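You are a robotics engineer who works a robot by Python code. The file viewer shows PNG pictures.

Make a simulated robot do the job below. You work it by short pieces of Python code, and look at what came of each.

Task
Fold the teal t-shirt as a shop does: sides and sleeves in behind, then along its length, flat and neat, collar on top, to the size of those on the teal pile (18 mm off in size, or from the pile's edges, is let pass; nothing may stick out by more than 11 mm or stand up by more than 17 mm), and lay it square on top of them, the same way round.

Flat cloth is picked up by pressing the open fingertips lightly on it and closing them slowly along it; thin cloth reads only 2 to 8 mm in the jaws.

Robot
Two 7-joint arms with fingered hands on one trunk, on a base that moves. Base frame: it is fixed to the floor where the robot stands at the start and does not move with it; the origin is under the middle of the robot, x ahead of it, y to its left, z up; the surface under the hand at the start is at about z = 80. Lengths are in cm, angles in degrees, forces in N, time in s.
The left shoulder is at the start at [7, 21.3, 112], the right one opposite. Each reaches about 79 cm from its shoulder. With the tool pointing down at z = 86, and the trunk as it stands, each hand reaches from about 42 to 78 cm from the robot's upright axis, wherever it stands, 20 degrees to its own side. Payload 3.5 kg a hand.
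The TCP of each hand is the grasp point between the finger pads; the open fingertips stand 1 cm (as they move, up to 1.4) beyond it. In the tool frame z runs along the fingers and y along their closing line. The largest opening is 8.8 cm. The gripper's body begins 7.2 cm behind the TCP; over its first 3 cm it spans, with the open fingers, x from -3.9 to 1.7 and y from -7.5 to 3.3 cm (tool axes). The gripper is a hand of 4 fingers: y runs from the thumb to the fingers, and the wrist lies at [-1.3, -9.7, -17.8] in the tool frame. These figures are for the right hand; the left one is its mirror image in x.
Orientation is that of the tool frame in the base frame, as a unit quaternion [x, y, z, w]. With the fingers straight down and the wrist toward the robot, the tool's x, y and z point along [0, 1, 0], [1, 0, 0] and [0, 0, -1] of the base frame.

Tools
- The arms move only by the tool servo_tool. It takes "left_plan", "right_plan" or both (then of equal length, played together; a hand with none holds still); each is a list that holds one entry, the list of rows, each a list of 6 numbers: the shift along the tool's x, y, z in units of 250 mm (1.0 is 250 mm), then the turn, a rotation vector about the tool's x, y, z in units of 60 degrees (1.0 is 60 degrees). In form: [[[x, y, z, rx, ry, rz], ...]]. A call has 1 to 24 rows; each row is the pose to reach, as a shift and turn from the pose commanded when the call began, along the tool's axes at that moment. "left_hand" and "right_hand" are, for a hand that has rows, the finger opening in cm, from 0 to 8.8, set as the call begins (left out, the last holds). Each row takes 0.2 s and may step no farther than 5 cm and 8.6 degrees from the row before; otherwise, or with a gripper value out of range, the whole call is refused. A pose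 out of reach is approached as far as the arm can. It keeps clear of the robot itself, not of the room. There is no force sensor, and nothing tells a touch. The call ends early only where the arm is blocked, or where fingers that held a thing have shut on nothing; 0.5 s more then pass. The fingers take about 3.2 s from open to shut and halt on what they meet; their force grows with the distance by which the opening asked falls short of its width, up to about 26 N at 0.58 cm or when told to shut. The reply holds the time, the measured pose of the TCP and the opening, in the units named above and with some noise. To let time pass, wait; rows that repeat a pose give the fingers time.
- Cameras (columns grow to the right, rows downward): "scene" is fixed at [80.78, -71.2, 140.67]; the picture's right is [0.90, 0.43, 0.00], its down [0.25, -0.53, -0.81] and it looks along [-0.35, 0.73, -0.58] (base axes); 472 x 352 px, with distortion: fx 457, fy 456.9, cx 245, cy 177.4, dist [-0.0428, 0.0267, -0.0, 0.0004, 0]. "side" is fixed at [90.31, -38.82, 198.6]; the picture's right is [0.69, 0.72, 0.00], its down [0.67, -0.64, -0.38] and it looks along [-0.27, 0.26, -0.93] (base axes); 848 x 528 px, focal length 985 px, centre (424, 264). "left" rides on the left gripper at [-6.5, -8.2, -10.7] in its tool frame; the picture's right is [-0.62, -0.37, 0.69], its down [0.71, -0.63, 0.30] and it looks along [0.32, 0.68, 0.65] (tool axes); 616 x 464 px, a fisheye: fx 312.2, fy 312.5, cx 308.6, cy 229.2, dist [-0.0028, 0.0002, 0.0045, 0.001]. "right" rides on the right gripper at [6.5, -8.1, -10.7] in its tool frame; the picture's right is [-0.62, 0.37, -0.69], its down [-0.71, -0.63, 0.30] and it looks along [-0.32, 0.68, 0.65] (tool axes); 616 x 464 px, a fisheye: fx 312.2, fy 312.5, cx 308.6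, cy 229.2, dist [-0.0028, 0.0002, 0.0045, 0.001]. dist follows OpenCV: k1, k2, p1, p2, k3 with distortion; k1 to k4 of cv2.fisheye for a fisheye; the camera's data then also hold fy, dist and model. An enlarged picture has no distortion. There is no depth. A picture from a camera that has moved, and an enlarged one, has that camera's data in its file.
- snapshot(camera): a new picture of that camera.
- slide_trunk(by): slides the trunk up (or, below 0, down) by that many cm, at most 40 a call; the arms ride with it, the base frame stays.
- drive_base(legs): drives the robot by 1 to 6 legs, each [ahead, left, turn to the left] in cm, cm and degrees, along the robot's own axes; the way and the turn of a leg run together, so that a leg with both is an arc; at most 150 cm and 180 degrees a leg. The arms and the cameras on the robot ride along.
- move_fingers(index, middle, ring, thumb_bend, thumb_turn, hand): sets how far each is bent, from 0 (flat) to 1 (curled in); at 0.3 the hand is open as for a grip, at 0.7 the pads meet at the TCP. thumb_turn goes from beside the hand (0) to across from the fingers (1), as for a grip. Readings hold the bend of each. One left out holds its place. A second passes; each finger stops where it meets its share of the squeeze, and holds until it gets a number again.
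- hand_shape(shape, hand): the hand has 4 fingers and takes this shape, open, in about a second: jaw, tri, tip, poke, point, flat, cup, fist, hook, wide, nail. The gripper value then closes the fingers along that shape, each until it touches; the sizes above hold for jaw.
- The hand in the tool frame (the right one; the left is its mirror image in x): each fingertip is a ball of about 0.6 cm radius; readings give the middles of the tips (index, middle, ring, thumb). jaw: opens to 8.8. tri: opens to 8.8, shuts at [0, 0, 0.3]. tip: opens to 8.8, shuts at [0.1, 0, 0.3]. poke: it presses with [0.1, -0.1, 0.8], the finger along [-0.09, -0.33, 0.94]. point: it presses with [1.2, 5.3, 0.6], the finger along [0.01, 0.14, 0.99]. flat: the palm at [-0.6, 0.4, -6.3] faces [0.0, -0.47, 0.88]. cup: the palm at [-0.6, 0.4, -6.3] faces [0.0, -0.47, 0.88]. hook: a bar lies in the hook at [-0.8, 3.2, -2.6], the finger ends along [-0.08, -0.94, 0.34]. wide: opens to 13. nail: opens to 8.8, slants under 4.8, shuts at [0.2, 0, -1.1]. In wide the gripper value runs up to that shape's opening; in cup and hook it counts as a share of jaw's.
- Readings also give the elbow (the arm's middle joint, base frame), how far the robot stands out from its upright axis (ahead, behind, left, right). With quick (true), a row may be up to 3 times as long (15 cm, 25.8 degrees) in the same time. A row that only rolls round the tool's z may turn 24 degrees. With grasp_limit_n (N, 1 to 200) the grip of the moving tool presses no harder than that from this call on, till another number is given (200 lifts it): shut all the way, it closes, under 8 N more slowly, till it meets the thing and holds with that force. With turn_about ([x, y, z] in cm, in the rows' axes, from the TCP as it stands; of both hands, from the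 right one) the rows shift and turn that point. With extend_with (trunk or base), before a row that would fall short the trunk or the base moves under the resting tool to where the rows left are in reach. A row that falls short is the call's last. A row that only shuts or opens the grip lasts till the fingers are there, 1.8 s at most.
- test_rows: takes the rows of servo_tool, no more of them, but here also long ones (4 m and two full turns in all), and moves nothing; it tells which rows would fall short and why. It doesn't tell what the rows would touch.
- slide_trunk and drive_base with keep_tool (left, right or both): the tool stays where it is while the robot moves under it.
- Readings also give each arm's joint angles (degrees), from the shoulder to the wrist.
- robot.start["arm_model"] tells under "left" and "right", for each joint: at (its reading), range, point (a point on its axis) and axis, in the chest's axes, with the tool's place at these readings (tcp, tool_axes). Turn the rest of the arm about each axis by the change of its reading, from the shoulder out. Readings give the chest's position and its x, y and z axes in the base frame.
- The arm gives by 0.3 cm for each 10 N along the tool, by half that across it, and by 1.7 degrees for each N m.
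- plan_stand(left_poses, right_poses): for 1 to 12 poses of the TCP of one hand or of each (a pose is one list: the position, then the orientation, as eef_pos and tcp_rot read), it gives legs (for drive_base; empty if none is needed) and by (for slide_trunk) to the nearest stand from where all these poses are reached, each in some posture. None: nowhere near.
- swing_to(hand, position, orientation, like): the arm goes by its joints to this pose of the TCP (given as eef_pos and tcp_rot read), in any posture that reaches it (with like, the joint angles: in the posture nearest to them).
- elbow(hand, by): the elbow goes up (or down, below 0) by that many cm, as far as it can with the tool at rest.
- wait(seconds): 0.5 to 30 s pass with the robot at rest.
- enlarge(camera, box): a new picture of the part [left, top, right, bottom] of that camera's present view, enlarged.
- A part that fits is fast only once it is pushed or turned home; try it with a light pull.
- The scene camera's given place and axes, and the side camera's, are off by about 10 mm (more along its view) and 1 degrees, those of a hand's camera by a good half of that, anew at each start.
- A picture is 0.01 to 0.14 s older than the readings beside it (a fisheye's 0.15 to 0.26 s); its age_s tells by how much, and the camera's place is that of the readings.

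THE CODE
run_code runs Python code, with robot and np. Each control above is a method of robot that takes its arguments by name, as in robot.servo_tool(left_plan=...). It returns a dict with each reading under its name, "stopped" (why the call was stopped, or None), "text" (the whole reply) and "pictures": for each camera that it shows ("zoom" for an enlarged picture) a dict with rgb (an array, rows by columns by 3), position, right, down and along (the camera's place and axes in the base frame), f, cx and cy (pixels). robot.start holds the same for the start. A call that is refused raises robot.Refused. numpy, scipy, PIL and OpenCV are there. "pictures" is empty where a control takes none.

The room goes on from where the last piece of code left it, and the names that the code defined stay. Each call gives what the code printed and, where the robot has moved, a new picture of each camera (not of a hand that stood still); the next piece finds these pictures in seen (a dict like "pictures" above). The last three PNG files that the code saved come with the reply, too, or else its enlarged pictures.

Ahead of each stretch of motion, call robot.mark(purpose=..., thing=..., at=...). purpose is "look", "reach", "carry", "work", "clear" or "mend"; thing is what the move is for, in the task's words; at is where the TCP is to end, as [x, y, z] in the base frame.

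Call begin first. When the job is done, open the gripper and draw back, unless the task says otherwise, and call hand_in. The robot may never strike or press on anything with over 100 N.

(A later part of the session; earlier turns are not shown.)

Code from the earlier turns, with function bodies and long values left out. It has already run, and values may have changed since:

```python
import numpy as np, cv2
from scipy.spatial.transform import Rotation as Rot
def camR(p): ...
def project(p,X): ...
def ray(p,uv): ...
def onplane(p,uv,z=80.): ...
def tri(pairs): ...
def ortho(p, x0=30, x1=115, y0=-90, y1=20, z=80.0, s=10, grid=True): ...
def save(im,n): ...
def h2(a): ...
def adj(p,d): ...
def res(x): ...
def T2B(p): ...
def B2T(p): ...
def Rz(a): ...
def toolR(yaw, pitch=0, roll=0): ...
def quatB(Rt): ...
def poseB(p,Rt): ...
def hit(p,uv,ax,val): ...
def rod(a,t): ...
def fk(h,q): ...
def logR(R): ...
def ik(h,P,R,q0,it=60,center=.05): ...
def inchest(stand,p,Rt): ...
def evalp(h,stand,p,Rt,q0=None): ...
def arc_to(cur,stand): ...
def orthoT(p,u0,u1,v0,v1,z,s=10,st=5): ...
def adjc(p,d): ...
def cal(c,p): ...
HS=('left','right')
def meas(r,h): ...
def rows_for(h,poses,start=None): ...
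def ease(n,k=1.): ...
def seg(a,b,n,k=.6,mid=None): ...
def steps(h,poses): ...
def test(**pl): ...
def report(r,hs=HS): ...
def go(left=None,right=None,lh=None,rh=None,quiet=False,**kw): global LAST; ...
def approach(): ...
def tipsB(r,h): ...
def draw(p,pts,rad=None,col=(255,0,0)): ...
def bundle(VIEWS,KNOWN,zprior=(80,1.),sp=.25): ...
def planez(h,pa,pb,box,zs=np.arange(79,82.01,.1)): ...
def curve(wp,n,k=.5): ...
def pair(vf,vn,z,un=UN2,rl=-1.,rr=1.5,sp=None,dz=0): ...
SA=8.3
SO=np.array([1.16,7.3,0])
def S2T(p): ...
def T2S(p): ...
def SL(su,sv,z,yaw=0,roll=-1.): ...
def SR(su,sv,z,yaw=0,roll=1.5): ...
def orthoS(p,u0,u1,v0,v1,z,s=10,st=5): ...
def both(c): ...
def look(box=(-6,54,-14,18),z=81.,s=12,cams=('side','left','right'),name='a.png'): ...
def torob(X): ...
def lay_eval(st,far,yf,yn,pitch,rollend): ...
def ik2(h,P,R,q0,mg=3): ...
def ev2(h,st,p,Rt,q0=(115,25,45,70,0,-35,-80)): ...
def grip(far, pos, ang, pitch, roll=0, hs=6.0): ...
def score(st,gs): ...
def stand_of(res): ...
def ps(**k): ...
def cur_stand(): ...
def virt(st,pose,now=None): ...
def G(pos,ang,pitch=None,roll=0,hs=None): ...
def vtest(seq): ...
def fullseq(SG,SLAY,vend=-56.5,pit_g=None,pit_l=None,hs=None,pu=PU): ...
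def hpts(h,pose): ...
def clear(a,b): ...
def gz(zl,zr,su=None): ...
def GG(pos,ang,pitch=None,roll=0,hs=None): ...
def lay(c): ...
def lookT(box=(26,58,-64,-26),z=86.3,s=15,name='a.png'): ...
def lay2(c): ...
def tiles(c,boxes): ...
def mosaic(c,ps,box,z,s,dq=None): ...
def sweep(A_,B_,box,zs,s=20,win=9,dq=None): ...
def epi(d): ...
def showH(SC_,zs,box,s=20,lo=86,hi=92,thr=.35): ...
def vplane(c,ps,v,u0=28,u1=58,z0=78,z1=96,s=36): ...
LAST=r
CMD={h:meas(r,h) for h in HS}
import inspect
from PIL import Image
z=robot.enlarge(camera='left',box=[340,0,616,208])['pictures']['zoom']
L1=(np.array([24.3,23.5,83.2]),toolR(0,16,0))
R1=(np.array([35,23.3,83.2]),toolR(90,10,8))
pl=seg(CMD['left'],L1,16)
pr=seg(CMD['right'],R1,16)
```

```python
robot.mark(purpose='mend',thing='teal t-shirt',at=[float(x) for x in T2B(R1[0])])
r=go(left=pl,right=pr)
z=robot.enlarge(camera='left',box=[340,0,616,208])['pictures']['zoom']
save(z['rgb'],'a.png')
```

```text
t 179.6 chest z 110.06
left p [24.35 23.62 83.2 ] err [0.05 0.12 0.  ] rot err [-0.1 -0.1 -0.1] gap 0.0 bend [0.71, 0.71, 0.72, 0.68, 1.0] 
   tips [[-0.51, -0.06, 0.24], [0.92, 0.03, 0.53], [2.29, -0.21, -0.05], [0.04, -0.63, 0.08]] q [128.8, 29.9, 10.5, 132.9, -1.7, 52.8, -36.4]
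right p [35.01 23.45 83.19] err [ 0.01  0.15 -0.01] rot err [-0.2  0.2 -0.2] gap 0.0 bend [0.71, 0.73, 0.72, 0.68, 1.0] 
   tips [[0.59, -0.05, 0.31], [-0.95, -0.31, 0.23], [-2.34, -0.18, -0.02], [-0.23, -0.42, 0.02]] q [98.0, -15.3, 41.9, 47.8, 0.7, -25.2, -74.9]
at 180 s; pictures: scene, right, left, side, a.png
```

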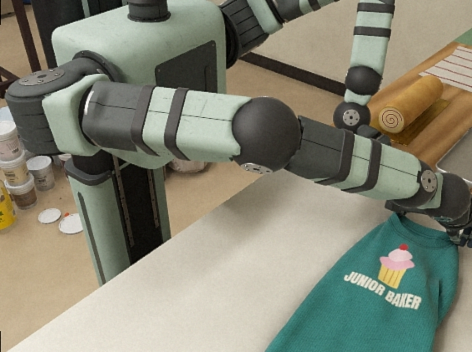

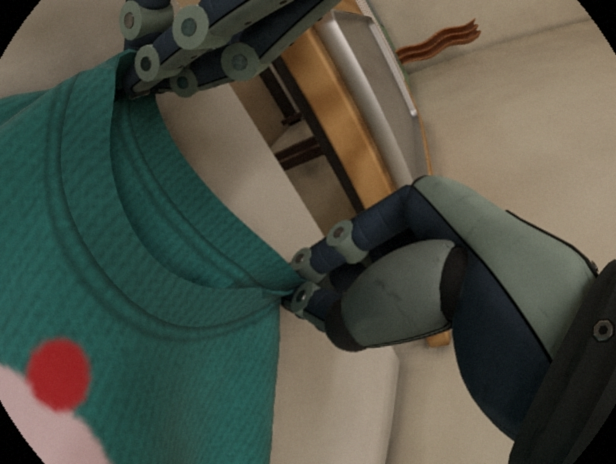

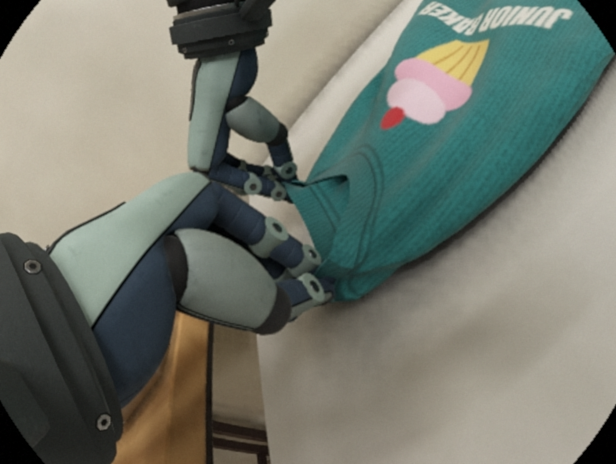

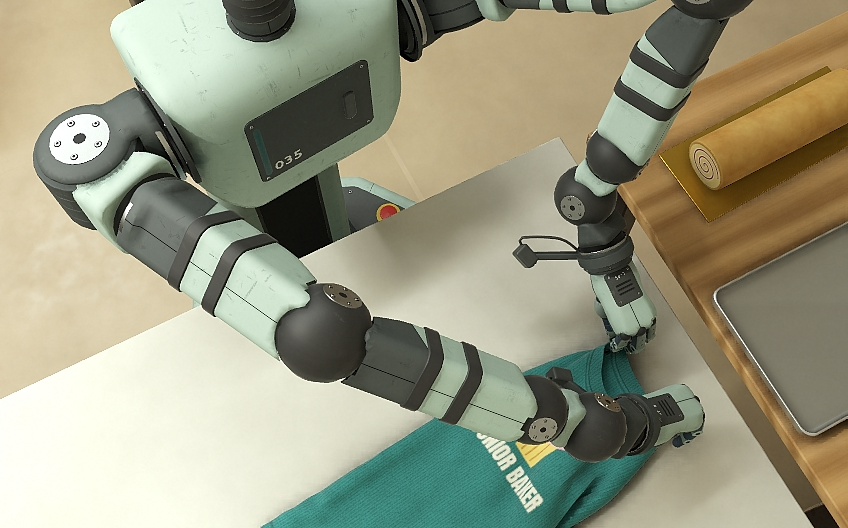

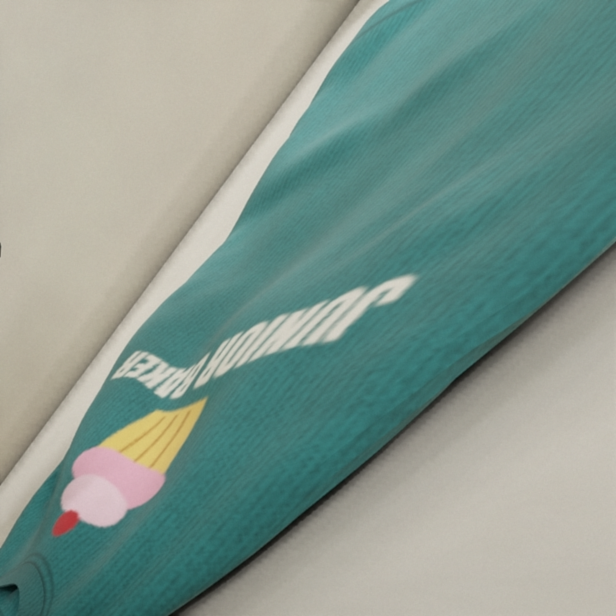

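```python
P={c:robot.snapshot(camera=c)['pictures'][c] for c in ['side','scene','left']}
save(np.vstack([orthoT(cal(c,P[c]),12,52,-36,32,81,11) for c in ['side','scene']]),'a.png')
z=robot.enlarge(camera='left',box=[400,0,560,120])['pictures']['zoom']
save(z['rgb'],'b.png')
```

```text
at 180 s; pictures: a.png, b.png
```

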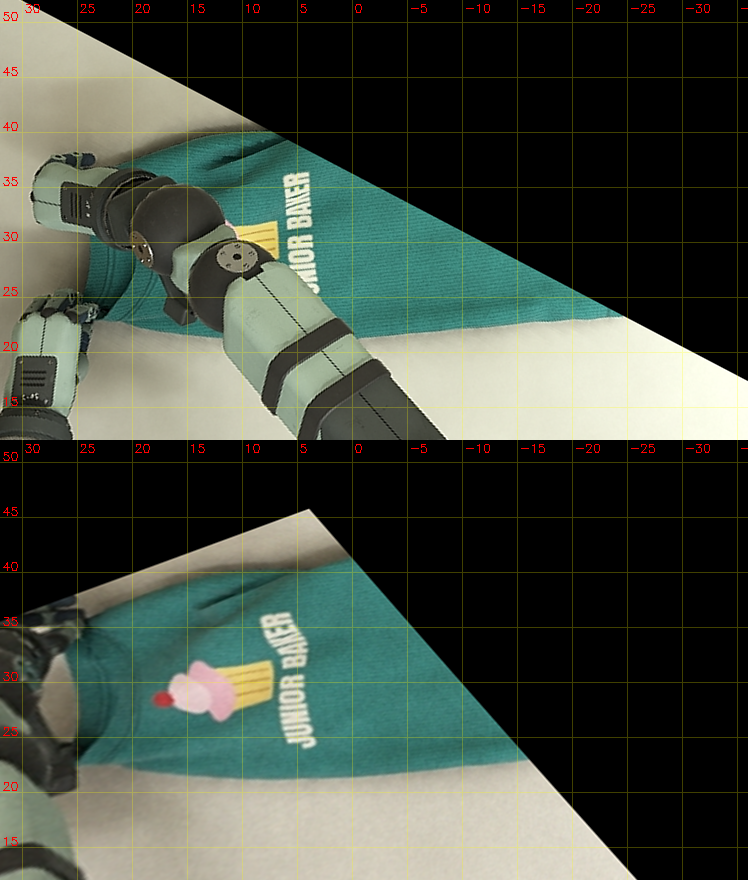

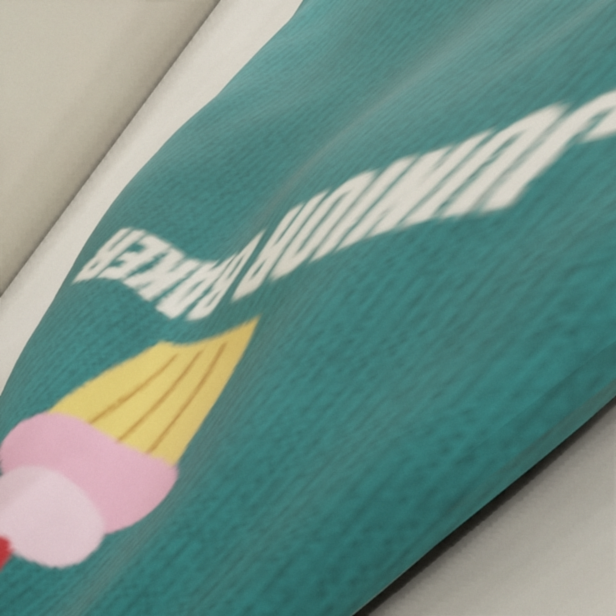

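```python
L2=(np.array([24.2,24.4,82.3]),L1[1]); R2=(np.array([35.1,24.2,82.3]),R1[1])
L3=(np.array([23.5,24.8,90]),toolR(0,16,0)); R3=(np.array([35.1,24.4,89]),toolR(90,12,8))
pl1=seg(CMD['left'],L2,3); pr1=seg(CMD['right'],R2,3)
L4=(np.array([27,17,101]),toolR(0,12,0)); R4=(np.array([31,-16,101]),toolR(0,12,0))
pl2=seg(L2,L3,4); pr2=seg(R2,R3,4)
pl3=seg(L3,L4,20); pr3=seg(R3,R4,20,mid=[37,8,101])
test(left=pl1+pl2,right=pr1+pr2)
test(left=[L3]+pl3,right=[R3]+pr3)
print([round(clear(a,b),1) for a,b in zip(pl2+pl3,pr2+pr3)])
pp=[R3]+pr3
print(max(np.linalg.norm(a[0]-b[0]) for a,b in zip(pp,pp[1:])),max(np.degrees(Rot.from_matrix(a[1].T@b[1]).magnitude()) for a,b in zip(pp,pp[1:])))
```

```text
every row is in reach
left fingertips at the last pose, as now bent (base frame): [[80.1, 2.7, 89.8], [80.7, 4.0, 89.6], [80.7, 5.4, 90.0], [79.7, 3.3, 89.8]]
right fingertips at the last pose, as now bent (base frame): [[90.8, -0.3, 88.6], [92.1, -1.1, 88.9], [93.4, -1.4, 89.4], [91.4, -1.0, 89.0]]
every row is in reach
left fingertips at the last pose, as now bent (base frame): [[81.2, -5.8, 100.8], [81.8, -4.5, 100.6], [81.8, -3.0, 101.0], [80.8, -5.1, 100.8]]
right fingertips at the last pose, as now bent (base frame): [[76.0, -37.5, 100.7], [75.3, -38.9, 100.7], [75.0, -40.2, 101.0], [75.4, -38.1, 100.9]]
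[4.1, 4.1, 4.1, 4.2, 4.2, 4.4, 4.7, 5.1, 5.8, 6.4, 6.6, 6.5, 6.5, 6.7, 7.1, 7.7, 8.3, 9.1, 9.9, 10.8, 11.6, 12.4, 13.1, 13.6]
2.855592004173978 5.930611479593718
at 180 s; pictures: scene, side
```

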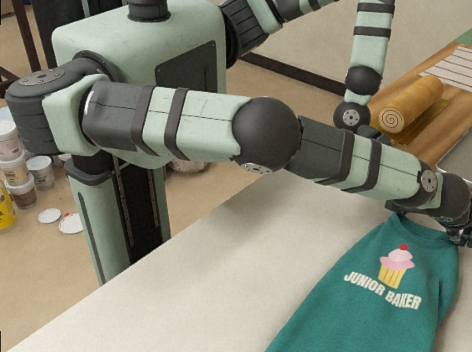

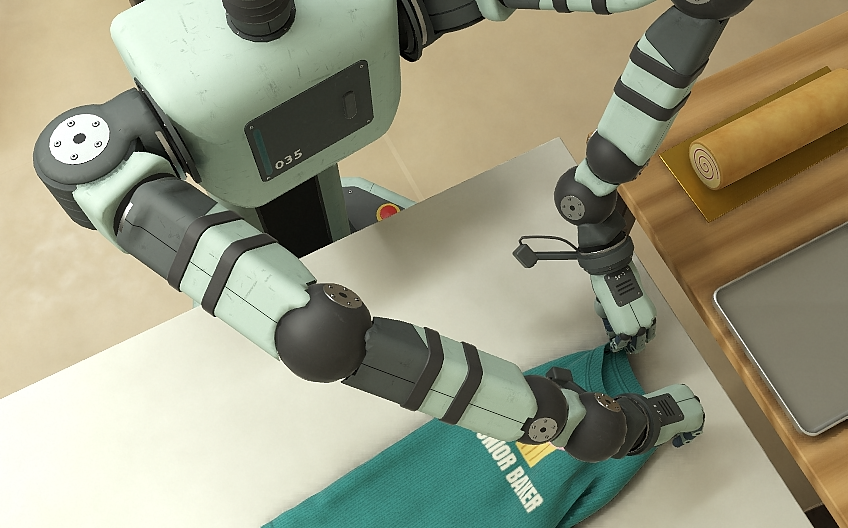

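```python
r=go(left=pl1,right=pr1,quiet=True)
robot.mark(purpose='clear',thing='teal t-shirt',at=[float(x) for x in T2B(R3[0])])
r=go(left=[L2]*3,right=[R2]*3,lh=3.2,rh=3.2,quiet=True)
r=go(left=pl2,right=pr2)
```

```text
t 183.7 chest z 110.06
left p [23.53 25.   89.98] err [ 0.03  0.2  -0.02] rot err [-0.1  0.  -0.1] gap 3.17 bend [0.56, 0.56, 0.56, 0.56, 1.0] 
   tips [[-0.47, 2.12, 0.28], [0.94, 2.16, 0.32], [2.3, 2.25, 0.0], [-0.03, -2.34, 0.31]] q [147.2, 29.3, 6.3, 138.9, 5.6, 42.8, -28.5]
right p [35.18 24.57 88.96] err [ 0.08  0.17 -0.04] rot err [-0.1  0.2  0. ] gap 3.17 bend [0.55, 0.56, 0.56, 0.56, 1.0] 
   tips [[0.51, 2.14, 0.3], [-0.85, 2.2, 0.28], [-2.27, 2.19, 0.05], [0.0, -2.27, 0.32]] q [105.8, -15.8, 43.4, 50.5, 2.0, -26.3, -71.4]
at 184 s; pictures: scene, right, left, side
```

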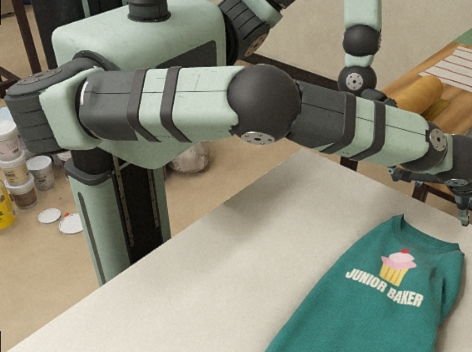

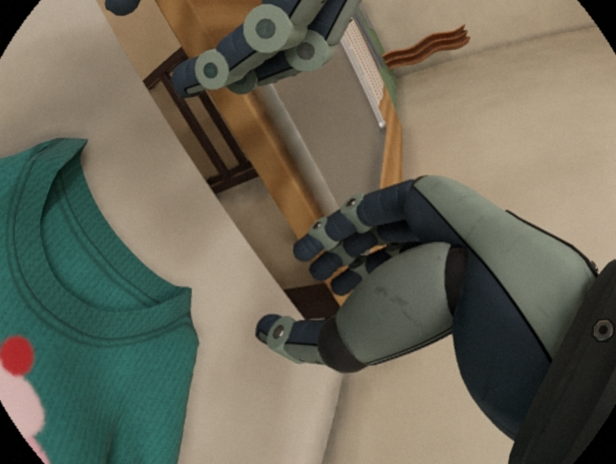

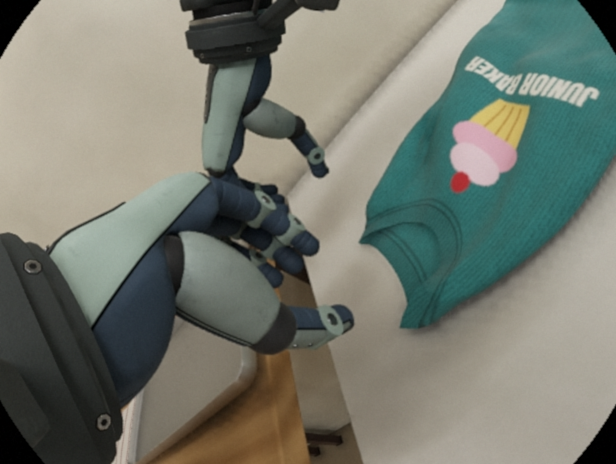

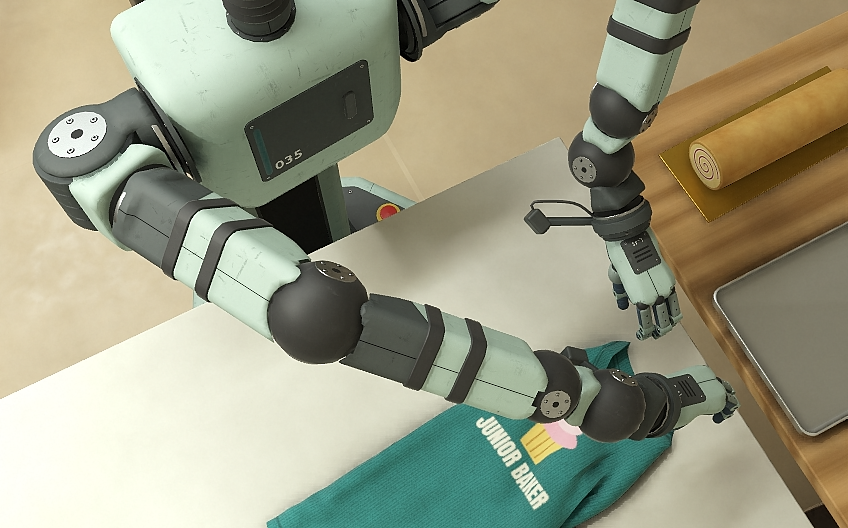

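```python
robot.mark(purpose='reach',thing='teal t-shirt',at=[float(x) for x in T2B(R4[0])])
r=go(left=pl3,right=pr3,lh=5.5,rh=5.5)
P={c:robot.snapshot(camera=c)['pictures'][c] for c in ['side','left','right']}
save(np.vstack([orthoT(cal(c,P[c]),16,50,-34,30,81,12) for c in ['side','left','right']]),'a.png')
```

```text
t 188.9 chest z 110.15
left p [ 27.03  17.13 101.04] err [0.03 0.13 0.04] rot err [-0.3  0.1 -0.2] gap 5.5 bend [0.45, 0.45, 0.46, 0.45, 0.99] 
   tips [[-0.47, 3.28, 0.29], [1.01, 3.31, 0.31], [2.26, 3.34, -0.03], [0.02, -3.41, 0.31]] q [163.4, 10.2, 21.4, 129.6, 19.2, 12.4, 0.5]
right p [ 31.   -15.96 101.02] err [0.   0.04 0.02] rot err [-0.1  0.1 -0.1] gap 5.52 bend [0.45, 0.45, 0.45, 0.45, 0.99] 
   tips [[0.52, 3.29, 0.34], [-0.86, 3.3, 0.31], [-2.31, 3.44, 0.03], [0.06, -3.39, 0.24]] q [151.9, 34.3, 41.2, 128.9, 54.6, 15.6, -0.6]
at 189 s; pictures: scene, right, left, side, a.png
```

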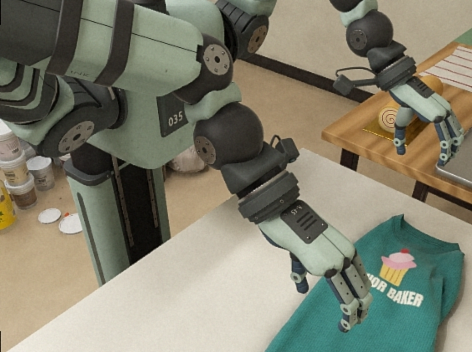

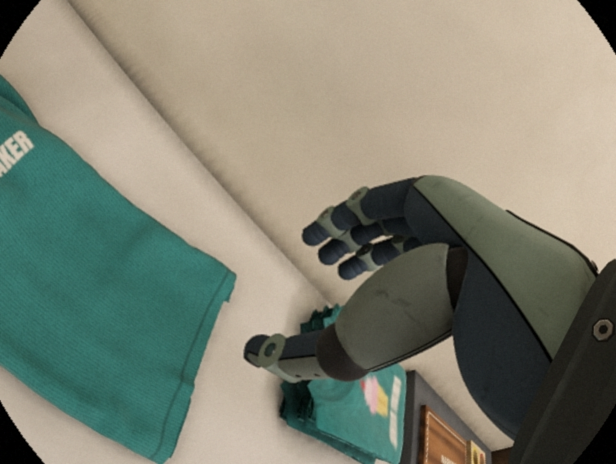

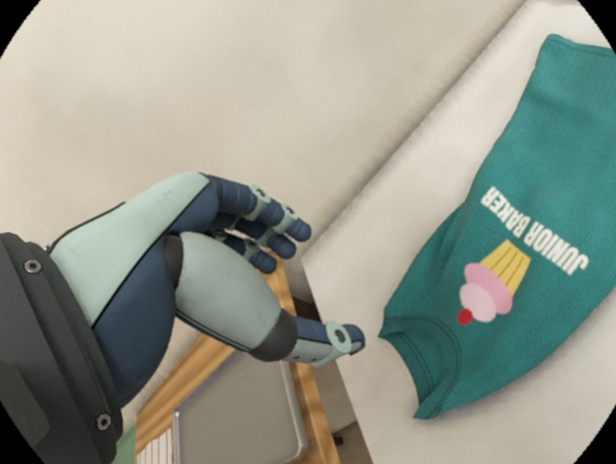

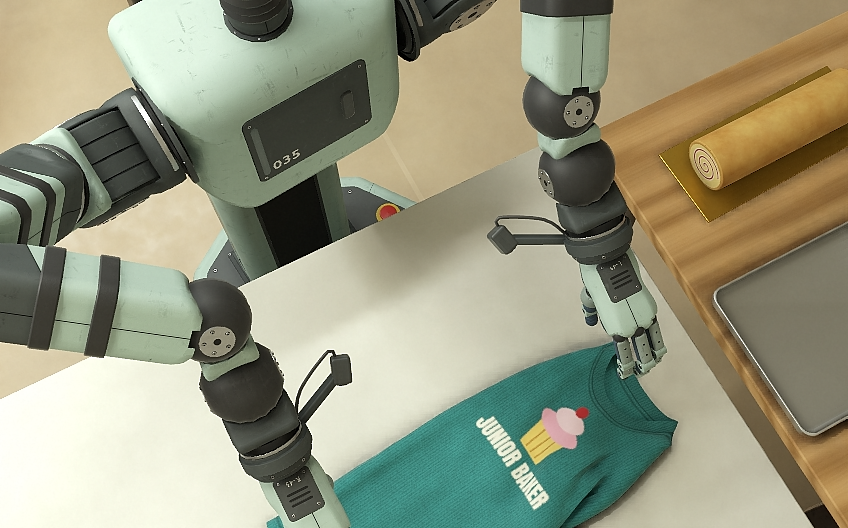

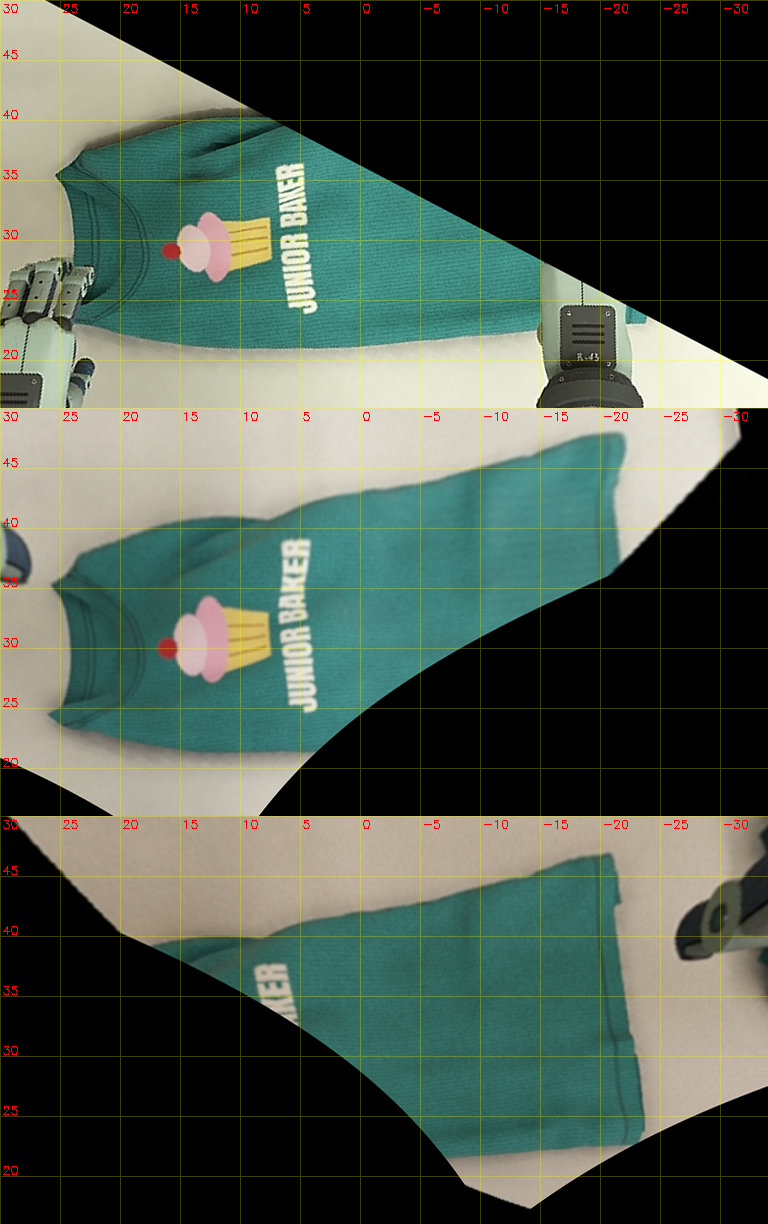

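```python
zs=robot.enlarge(camera='side',box=[440,320,700,528])['pictures']['zoom']
zl=robot.enlarge(camera='left',box=[360,140,616,440])['pictures']['zoom']
zc=robot.enlarge(camera='scene',box=[312,200,472,352])['pictures']['zoom']
def gam(im,g=.7): return (255*(im/255.)**g).astype(np.uint8)
save(gam(zs['rgb']),'a.png'); save(gam(zl['rgb']),'b.png'); save(gam(zc['rgb']),'c.png')
for c in ['side','scene','left','right']: print(c,B2T(cal(c,seen[c])['position']).round(1))
```

```text
side [ 45.6 -13.  199.3]
scene [ 46.4 -46.2 140.8]
left [ 16.3  10.8 110. ]
right [ 21.2  -9.6 109.7]
at 189 s; pictures: a.png, b.png, c.png
```

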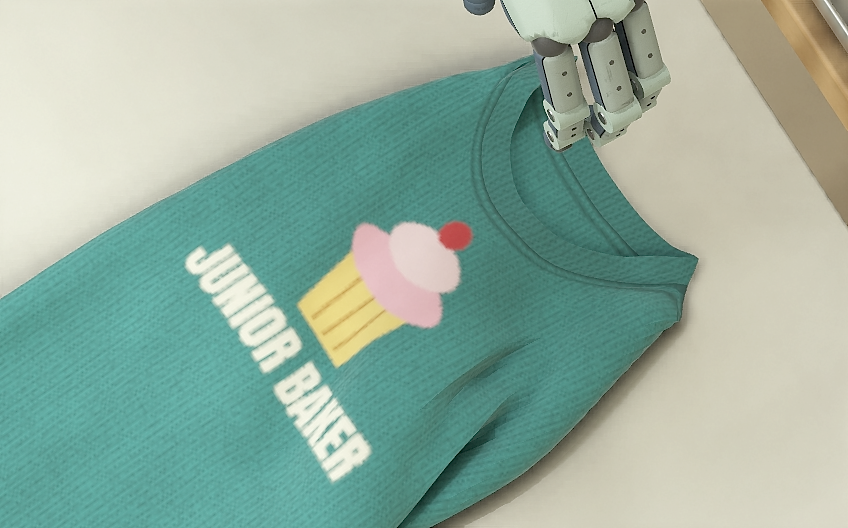

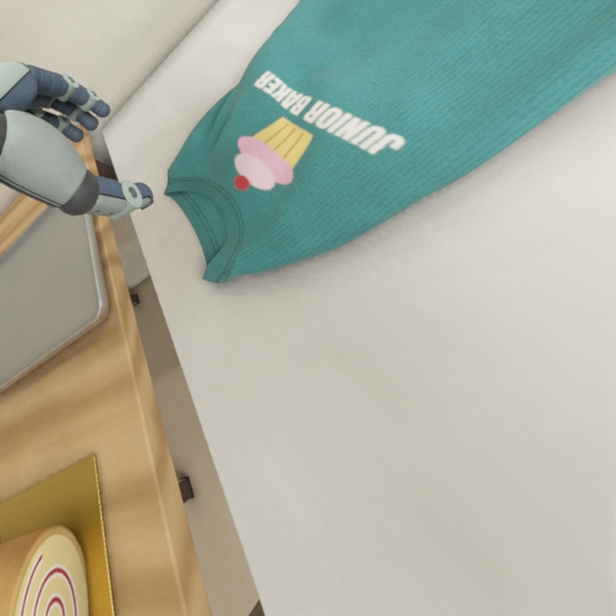

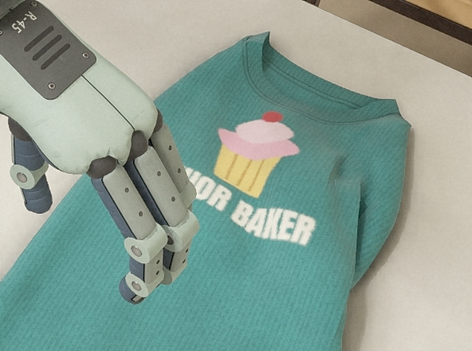

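```python
p0=robot.start['pictures']
print(p0.keys(), SA, SO)
ims=[orthoT(cal(c,p0[c]),-8,58,-36,34,80.6,9) for c in ['side','scene']]
save(np.hstack(ims),'a.png')
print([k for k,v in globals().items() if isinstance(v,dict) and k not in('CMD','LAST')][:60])
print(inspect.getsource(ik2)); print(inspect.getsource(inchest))
```

```text
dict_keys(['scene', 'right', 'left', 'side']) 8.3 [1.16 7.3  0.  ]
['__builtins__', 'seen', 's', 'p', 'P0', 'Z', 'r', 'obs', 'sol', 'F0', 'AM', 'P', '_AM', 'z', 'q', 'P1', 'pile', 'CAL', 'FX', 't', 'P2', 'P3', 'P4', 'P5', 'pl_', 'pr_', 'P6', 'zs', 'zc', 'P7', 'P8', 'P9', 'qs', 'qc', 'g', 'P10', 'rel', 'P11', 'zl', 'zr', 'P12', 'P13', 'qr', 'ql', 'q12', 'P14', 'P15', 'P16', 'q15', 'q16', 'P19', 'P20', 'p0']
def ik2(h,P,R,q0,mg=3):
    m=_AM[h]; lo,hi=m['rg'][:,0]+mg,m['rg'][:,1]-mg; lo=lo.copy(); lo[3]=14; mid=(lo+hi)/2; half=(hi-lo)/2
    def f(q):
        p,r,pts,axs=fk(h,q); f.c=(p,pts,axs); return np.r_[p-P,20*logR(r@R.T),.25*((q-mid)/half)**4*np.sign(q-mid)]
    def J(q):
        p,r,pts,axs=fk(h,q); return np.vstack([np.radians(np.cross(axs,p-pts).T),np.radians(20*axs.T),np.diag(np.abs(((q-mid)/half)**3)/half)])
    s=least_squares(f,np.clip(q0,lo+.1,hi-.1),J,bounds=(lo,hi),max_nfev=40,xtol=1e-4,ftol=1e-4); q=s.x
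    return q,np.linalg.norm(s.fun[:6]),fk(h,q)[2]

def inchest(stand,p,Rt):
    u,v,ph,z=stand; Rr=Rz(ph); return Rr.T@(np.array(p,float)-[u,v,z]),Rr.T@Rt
at 189 s; pictures: a.png
```

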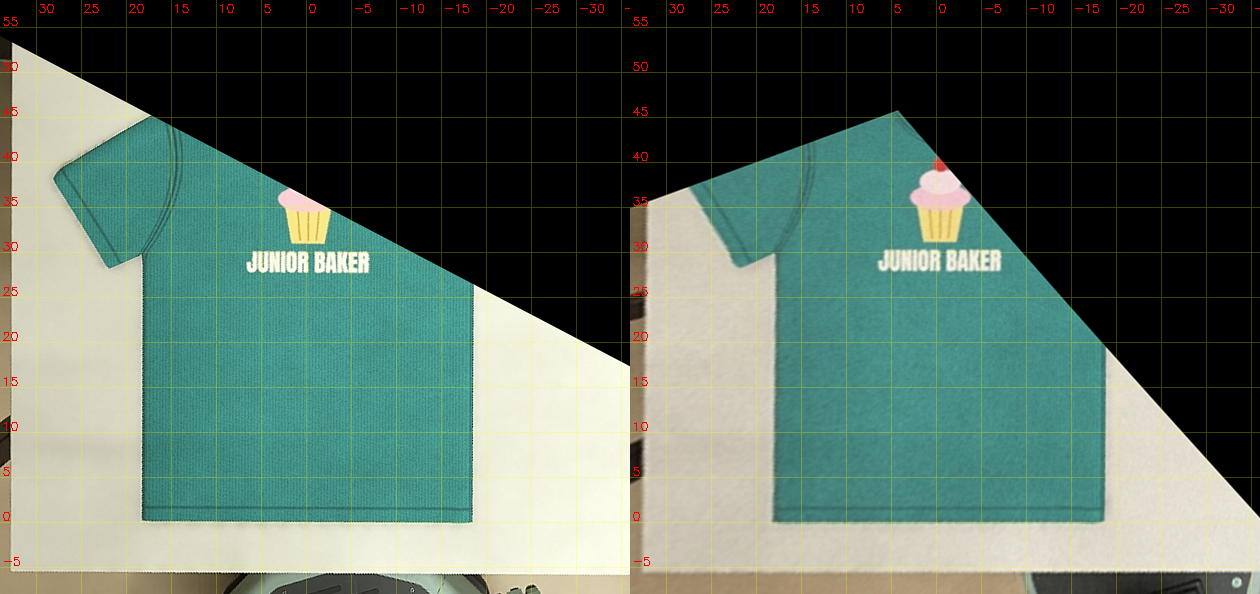

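```python
def two(u,z,pit,du=(0,1.1),v=(17.5,-19.7),yaw=(0,0),dz=(0,0)):
    return {'left':(np.array([u+du[0],v[0],z+dz[0]]),toolR(yaw[0],pit,0)),'right':(np.array([u+du[1],v[1],z+dz[1]]),toolR(yaw[1],pit,0))}
keys=[(24,81.4,2),(28,92,8),(38,106,28),(48.5,118.5,48),(43,115,42),(28,100,15),(20,91,0),(14,84,-10),(12.5,82.3,-12)]
print(cur_stand())
for st in [cur_stand(),(-20.25,-1.3,0,110),(-20.25,-1.3,0,120),(-24,-1.3,0,110),(-24,-1.3,0,118)]:
    print(np.round(st,1))
    for h in HS:
        q=np.array(LAST[h+'_joint angles']); o=[]
        for k in keys:
            g=two(*k); q,m,_=ev2(h,st,*g[h],q0=q); o.append(round(m))
        print('  ',h,o,q.round())
vtest([(cur_stand(),two(*k)) for k in keys])
```

```text
(np.float64(-20.355326769114956), np.float64(-1.2917709249523213), 5.75, np.float64(110.15))
[-20.4  -1.3   5.8 110.2]
   left [18, 19, 32, 51, 38, 16, 6, 0, -1] [102.  41.  71. 141.  78.  26.   3.]
   right [12, 12, 26, 45, 31, 8, -1, -3, -3] [ 98.  57.  75. 141.  81.  23.  -1.]
[-20.2  -1.3   0.  110. ]
   left [13, 14, 28, 46, 33, 10, -1, -2, -2] [ 99.  49.  75. 141.  81.  23.   1.]
   right [16, 17, 30, 48, 35, 13, 3, -1, -1] [ 99.  48.  75. 141.  81.  25.   2.]
[-20.2  -1.3   0.  120. ]
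   left [24, 19, 26, 45, 33, 10, 6, 8, 8] [103.  35.  36. 136.  45.  47.  -4.]
   right [27, 21, 29, 48, 35, 13, 9, 10, 10] [103.  35.  37. 134.  45.  45.  -6.]
[-24.   -1.3   0.  110. ]
   left [21, 23, 32, 52, 40, 19, 9, 5, 4] [127.  35.  38. 140.  50.  25.   1.]
   right [24, 26, 34, 53, 41, 22, 12, 7, 7] [125.  36.  40. 137.  51.  24.  -1.]
[-24.   -1.3   0.  118. ]
   left [29, 26, 36, 57, 43, 19, 13, 12, 12] [108.  35.  38. 132.  45.  38.  -8.]
   right [32, 29, 39, 59, 46, 21, 15, 14, 15] [108.  35.  38. 129.  44.  36.  -9.]
['right hand would fall short: row 7, 8, 9 (row 7: joint 4 at its end (1 is at the shoulder); short by 3.0 cm and 3.0 degrees; the last pose is in reach with the trunk moved by 10.0 cm; with extend_with the robot looks for a place from which the rows are in reach)']
at 189 s; pictures: scene, side
```

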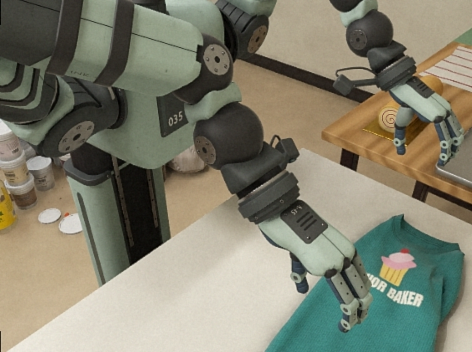

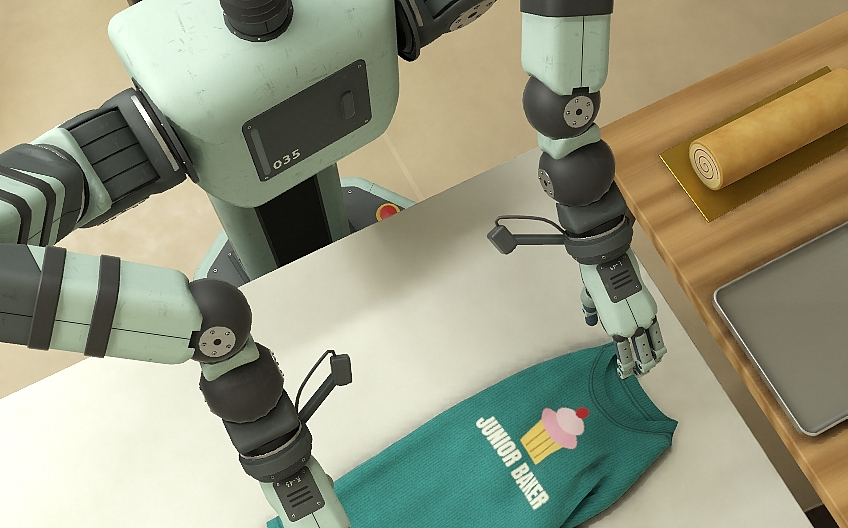

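```python
V2=(21.5,-21)
def best(h,st,u,z,v,pits,q0):
    o=[]
    for pt in pits:
        g=two(u,z,pt,du=(0,0),v=v); q,m,_=ev2(h,st,*g[h],q0=q0); o.append((round(m),pt))
    return max(o)
q0=np.array([140,20,25,110,25,20,0.])
for st in [(-24,0,0,110),(-24,0,0,116),(-28,0,0,104),(-28,0,0,110),(-21,0,0,116),(-21,0,0,110)]:
    print(st, 'end1',best('left',st,15,82.4,(17.5,-19.7),[-10,0],q0),'hang2',[best('left',st,u,119.5,V2,[-15,0,15,30],q0) for u in(15,20,25)],'far',[ (pt,round(ev2('left',st,*two(53,82.4,pt,du=(0,0),v=V2)['left'],q0=np.array([100,20,25,50,25,20,0.]))[1],1)) for pt in(10,20,30)])
```

```text
(-24, 0, 0, 110) end1 (8, -10) hang2 [(-1, 30), (6, 30), (12, 30)] far [(10, np.float64(11.8)), (20, np.float64(29.3)), (30, np.float64(38.8))]
(-24, 0, 0, 116) end1 (14, -10) hang2 [(3, 15), (9, 15), (14, 15)] far [(10, np.float64(-1.0)), (20, np.float64(13.8)), (30, np.float64(24.0))]
(-28, 0, 0, 104) end1 (15, -10) hang2 [(0, 30), (8, 30), (17, -15)] far [(10, np.float64(-2.3)), (20, np.float64(-0.4)), (30, np.float64(20.6))]
(-28, 0, 0, 110) end1 (17, -10) hang2 [(5, 30), (11, 30), (16, 30)] far [(10, np.float64(-3.1)), (20, np.float64(-1.5)), (30, np.float64(-0.3))]
(-21, 0, 0, 116) end1 (8, -10) hang2 [(0, -15), (6, 15), (11, 15)] far [(10, np.float64(24.6)), (20, np.float64(37.2)), (30, np.float64(42.2))]
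(-21, 0, 0, 110) end1 (0, -10) hang2 [(-3, 30), (0, 30), (8, 30)] far [(10, np.float64(33.6)), (20, np.float64(45.1)), (30, np.float64(45.7))]
at 189 s; pictures: none, as the robot has not moved
```

```python
def two2(u,z,pit): return two(u,z,pit,du=(0,0),v=V2)
keys1=[(24,81.4,2),(28,92,8),(38,106,28),(49.5,118.5,45),(44,115,40),(29,100,15),(21,91,0),(15,82.4,-10)]
keys2=[(22,92,0),(30,81.4,2),(26,92,5),(21,106,15),(20,119.5,25),(26,112,25),(38,99,20),(53,82.4,20)]
for st in [(-24.5,-.5,0,110),(-24,-.5,0,114)]:
    vtest([(st,two(*k)) for k in keys1]+[(st,two2(*k)) for k in keys2])
print(arc_to(LAST['robot x, y, heading'],(-24.5,-.5,0)))
```

```text
['every row is in reach']
['every row is in reach']
([-4.06, 1.34, -5.75], array([26.97257179, -7.50041263]))
at 189 s; pictures: scene, side
```

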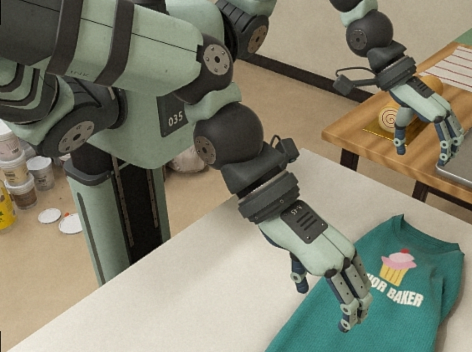

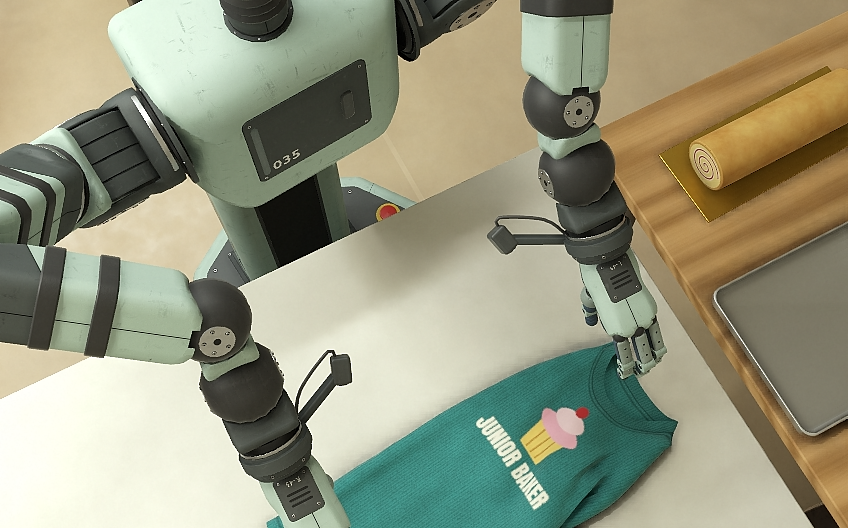

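```python
g=two(24,81.4,2)
robot.mark(purpose='mend',thing='teal t-shirt',at=[float(x) for x in T2B(g['right'][0])])
leg,_=arc_to(LAST['robot x, y, heading'],(-24.5,-.5,0))
r=robot.drive_base(legs=[leg]); LAST=r; CMD={h:meas(r,h) for h in HS}
print(r['stopped'],np.round(cur_stand(),2),{h:CMD[h][0].round(1) for h in HS})
g=two(24,85,2)
pl=seg(CMD['left'],g['left'],9); pr=seg(CMD['right'],g['right'],9)
r=go(left=pl,right=pr,lh=4.8,rh=4.8)
P={c:robot.snapshot(camera=c)['pictures'][c] for c in ['side','left','right']}
save(np.vstack([orthoT(cal(c,P[c]),16,50,-34,30,81,12) for c in ['side','left','right']]),'a.png')
for h in HS: print(B2T(tipsB(r,h)).round(1))
```

```text
None [-24.54  -0.21   0.45 110.14] {'left': array([ 24.5,  13.4, 101. ]), 'right': array([ 25.2, -19.8, 101. ])}
t 192.8 chest z 110.18
left p [23.93 17.48 85.03] err [-0.07 -0.02  0.03] rot err [-0.2  0.  -0.1] gap 4.89 bend [0.48, 0.48, 0.48, 0.47, 1.0] 
   tips [[-0.52, 2.98, 0.29], [0.88, 3.03, 0.26], [2.3, 3.02, -0.08], [-0.02, -3.07, 0.35]] q [136.9, 9.1, 14.2, 125.0, 16.5, 26.0, 0.0]
right p [ 25.02 -19.69  84.98] err [-0.08  0.01 -0.02] rot err [ 0.1  0.1 -0.1] gap 4.85 bend [0.48, 0.48, 0.48, 0.47, 1.0] 
   tips [[0.49, 2.92, 0.27], [-0.92, 2.95, 0.34], [-2.33, 3.15, -0.03], [0.0, -3.09, 0.27]] q [127.3, 34.4, 34.6, 122.4, 39.0, 28.1, -14.3]
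[[26.9 17.  84.8]
 [27.  18.4 84.9]
 [27.  19.8 85.2]
 [20.9 17.5 84.6]]
[[ 27.9 -19.2  84.8]
 [ 28.  -20.6  84.7]
 [ 28.2 -22.   85.1]
 [ 21.9 -19.7  84.6]]
at 193 s; pictures: scene, right, left, side, a.png
```

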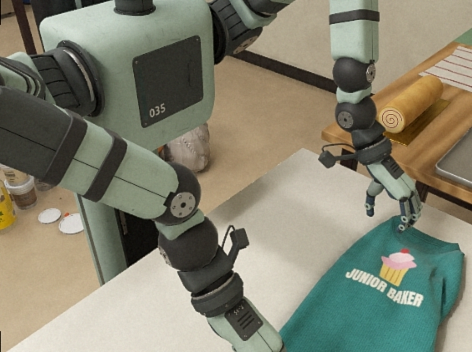

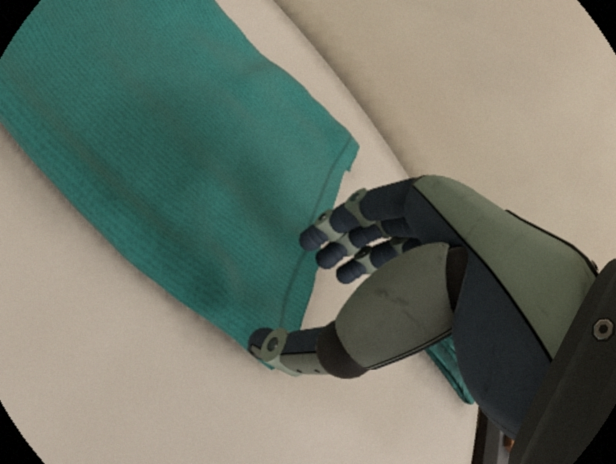

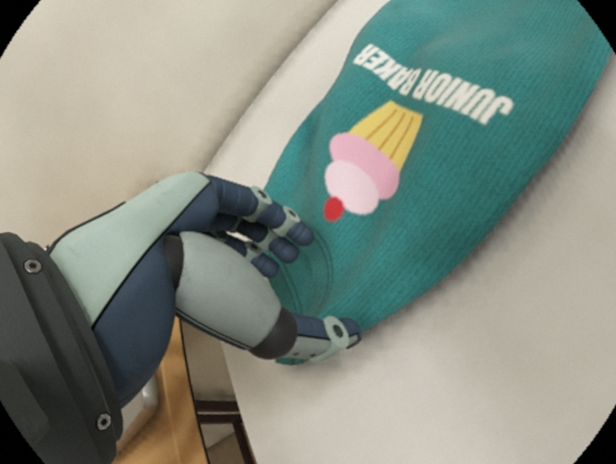

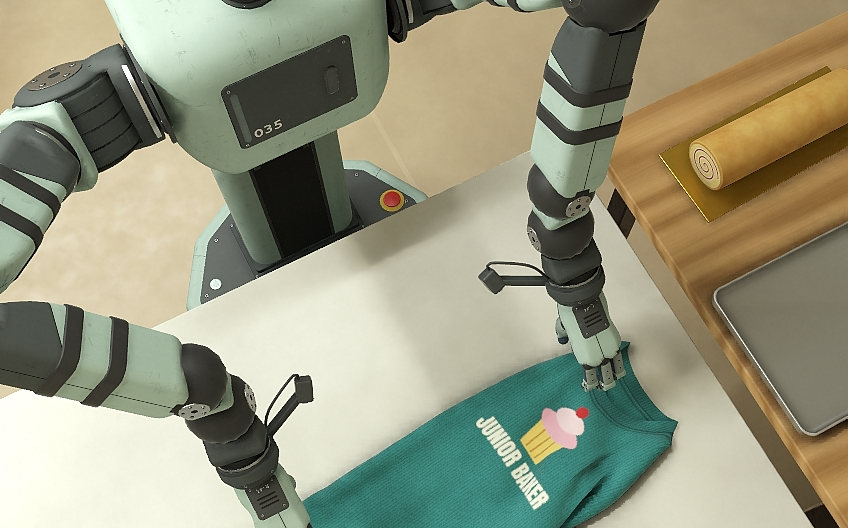

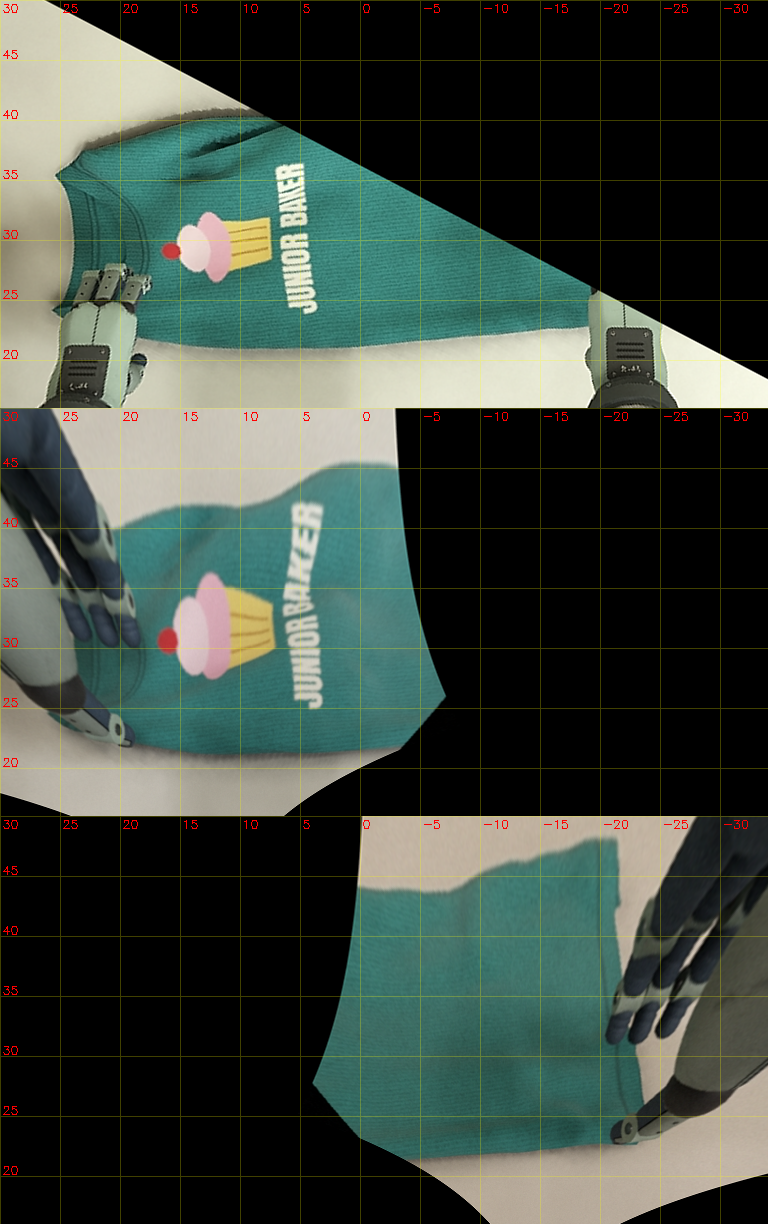

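```python
g=two(24.45,81.35,2)
pl=seg(CMD['left'],g['left'],5); pr=seg(CMD['right'],g['right'],5)
r=go(left=pl,right=pr)
r=go(left=[g['left']]*4,right=[g['right']]*4,lh=2.6,rh=2.6,quiet=True)
r=go(left=[g['left']]*6,right=[g['right']]*6,lh=0,rh=0)
```

```text
t 194.3 chest z 110.19
left p [24.39 17.46 81.48] err [-0.06 -0.04  0.13] rot err [-0.2 -0.2 -0.1] gap 4.87 bend [0.48, 0.48, 0.48, 0.47, 1.0] 
   tips [[-0.52, 2.98, 0.29], [0.88, 3.03, 0.26], [2.3, 3.02, -0.08], [-0.02, -3.07, 0.35]] q [129.6, 8.3, 13.5, 121.5, 15.2, 30.2, -0.8]
right p [ 25.52 -19.64  81.51] err [-0.03  0.06  0.16] rot err [ 0.1 -0.4 -0.1] gap 4.83 bend [0.49, 0.49, 0.48, 0.47, 1.0] 
   tips [[0.45, 2.9, 0.3], [-0.92, 2.95, 0.34], [-2.33, 3.15, -0.03], [0.0, -3.09, 0.27]] q [121.0, 33.2, 33.2, 119.1, 34.4, 32.1, -17.0]
t 198.2 chest z 110.18
left p [24.42 17.46 81.52] err [-0.03 -0.04  0.17] rot err [-0.1 -0.1 -0.1] gap 0.27 bend [0.68, 0.7, 0.7, 0.68, 1.0] 
   tips [[-0.55, 0.8, 0.41], [0.96, 0.68, 0.24], [2.42, 0.51, 0.15], [-0.14, -0.71, 0.19]] q [129.7, 8.3, 13.5, 121.5, 15.2, 30.1, -0.8]
right p [ 25.56 -19.67  81.55] err [0.01 0.03 0.2 ] rot err [ 0.1 -0.2 -0.1] gap 0.55 bend [0.69, 0.7, 0.7, 0.67, 1.0] 
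   tips [[0.41, 0.78, 0.24], [-0.87, 0.8, 0.14], [-2.45, 0.52, 0.16], [-0.03, -0.65, 0.07]] q [121.1, 33.2, 33.2, 119.1, 34.4, 32.0, -17.0]
at 198 s; pictures: scene, right, left, side
```

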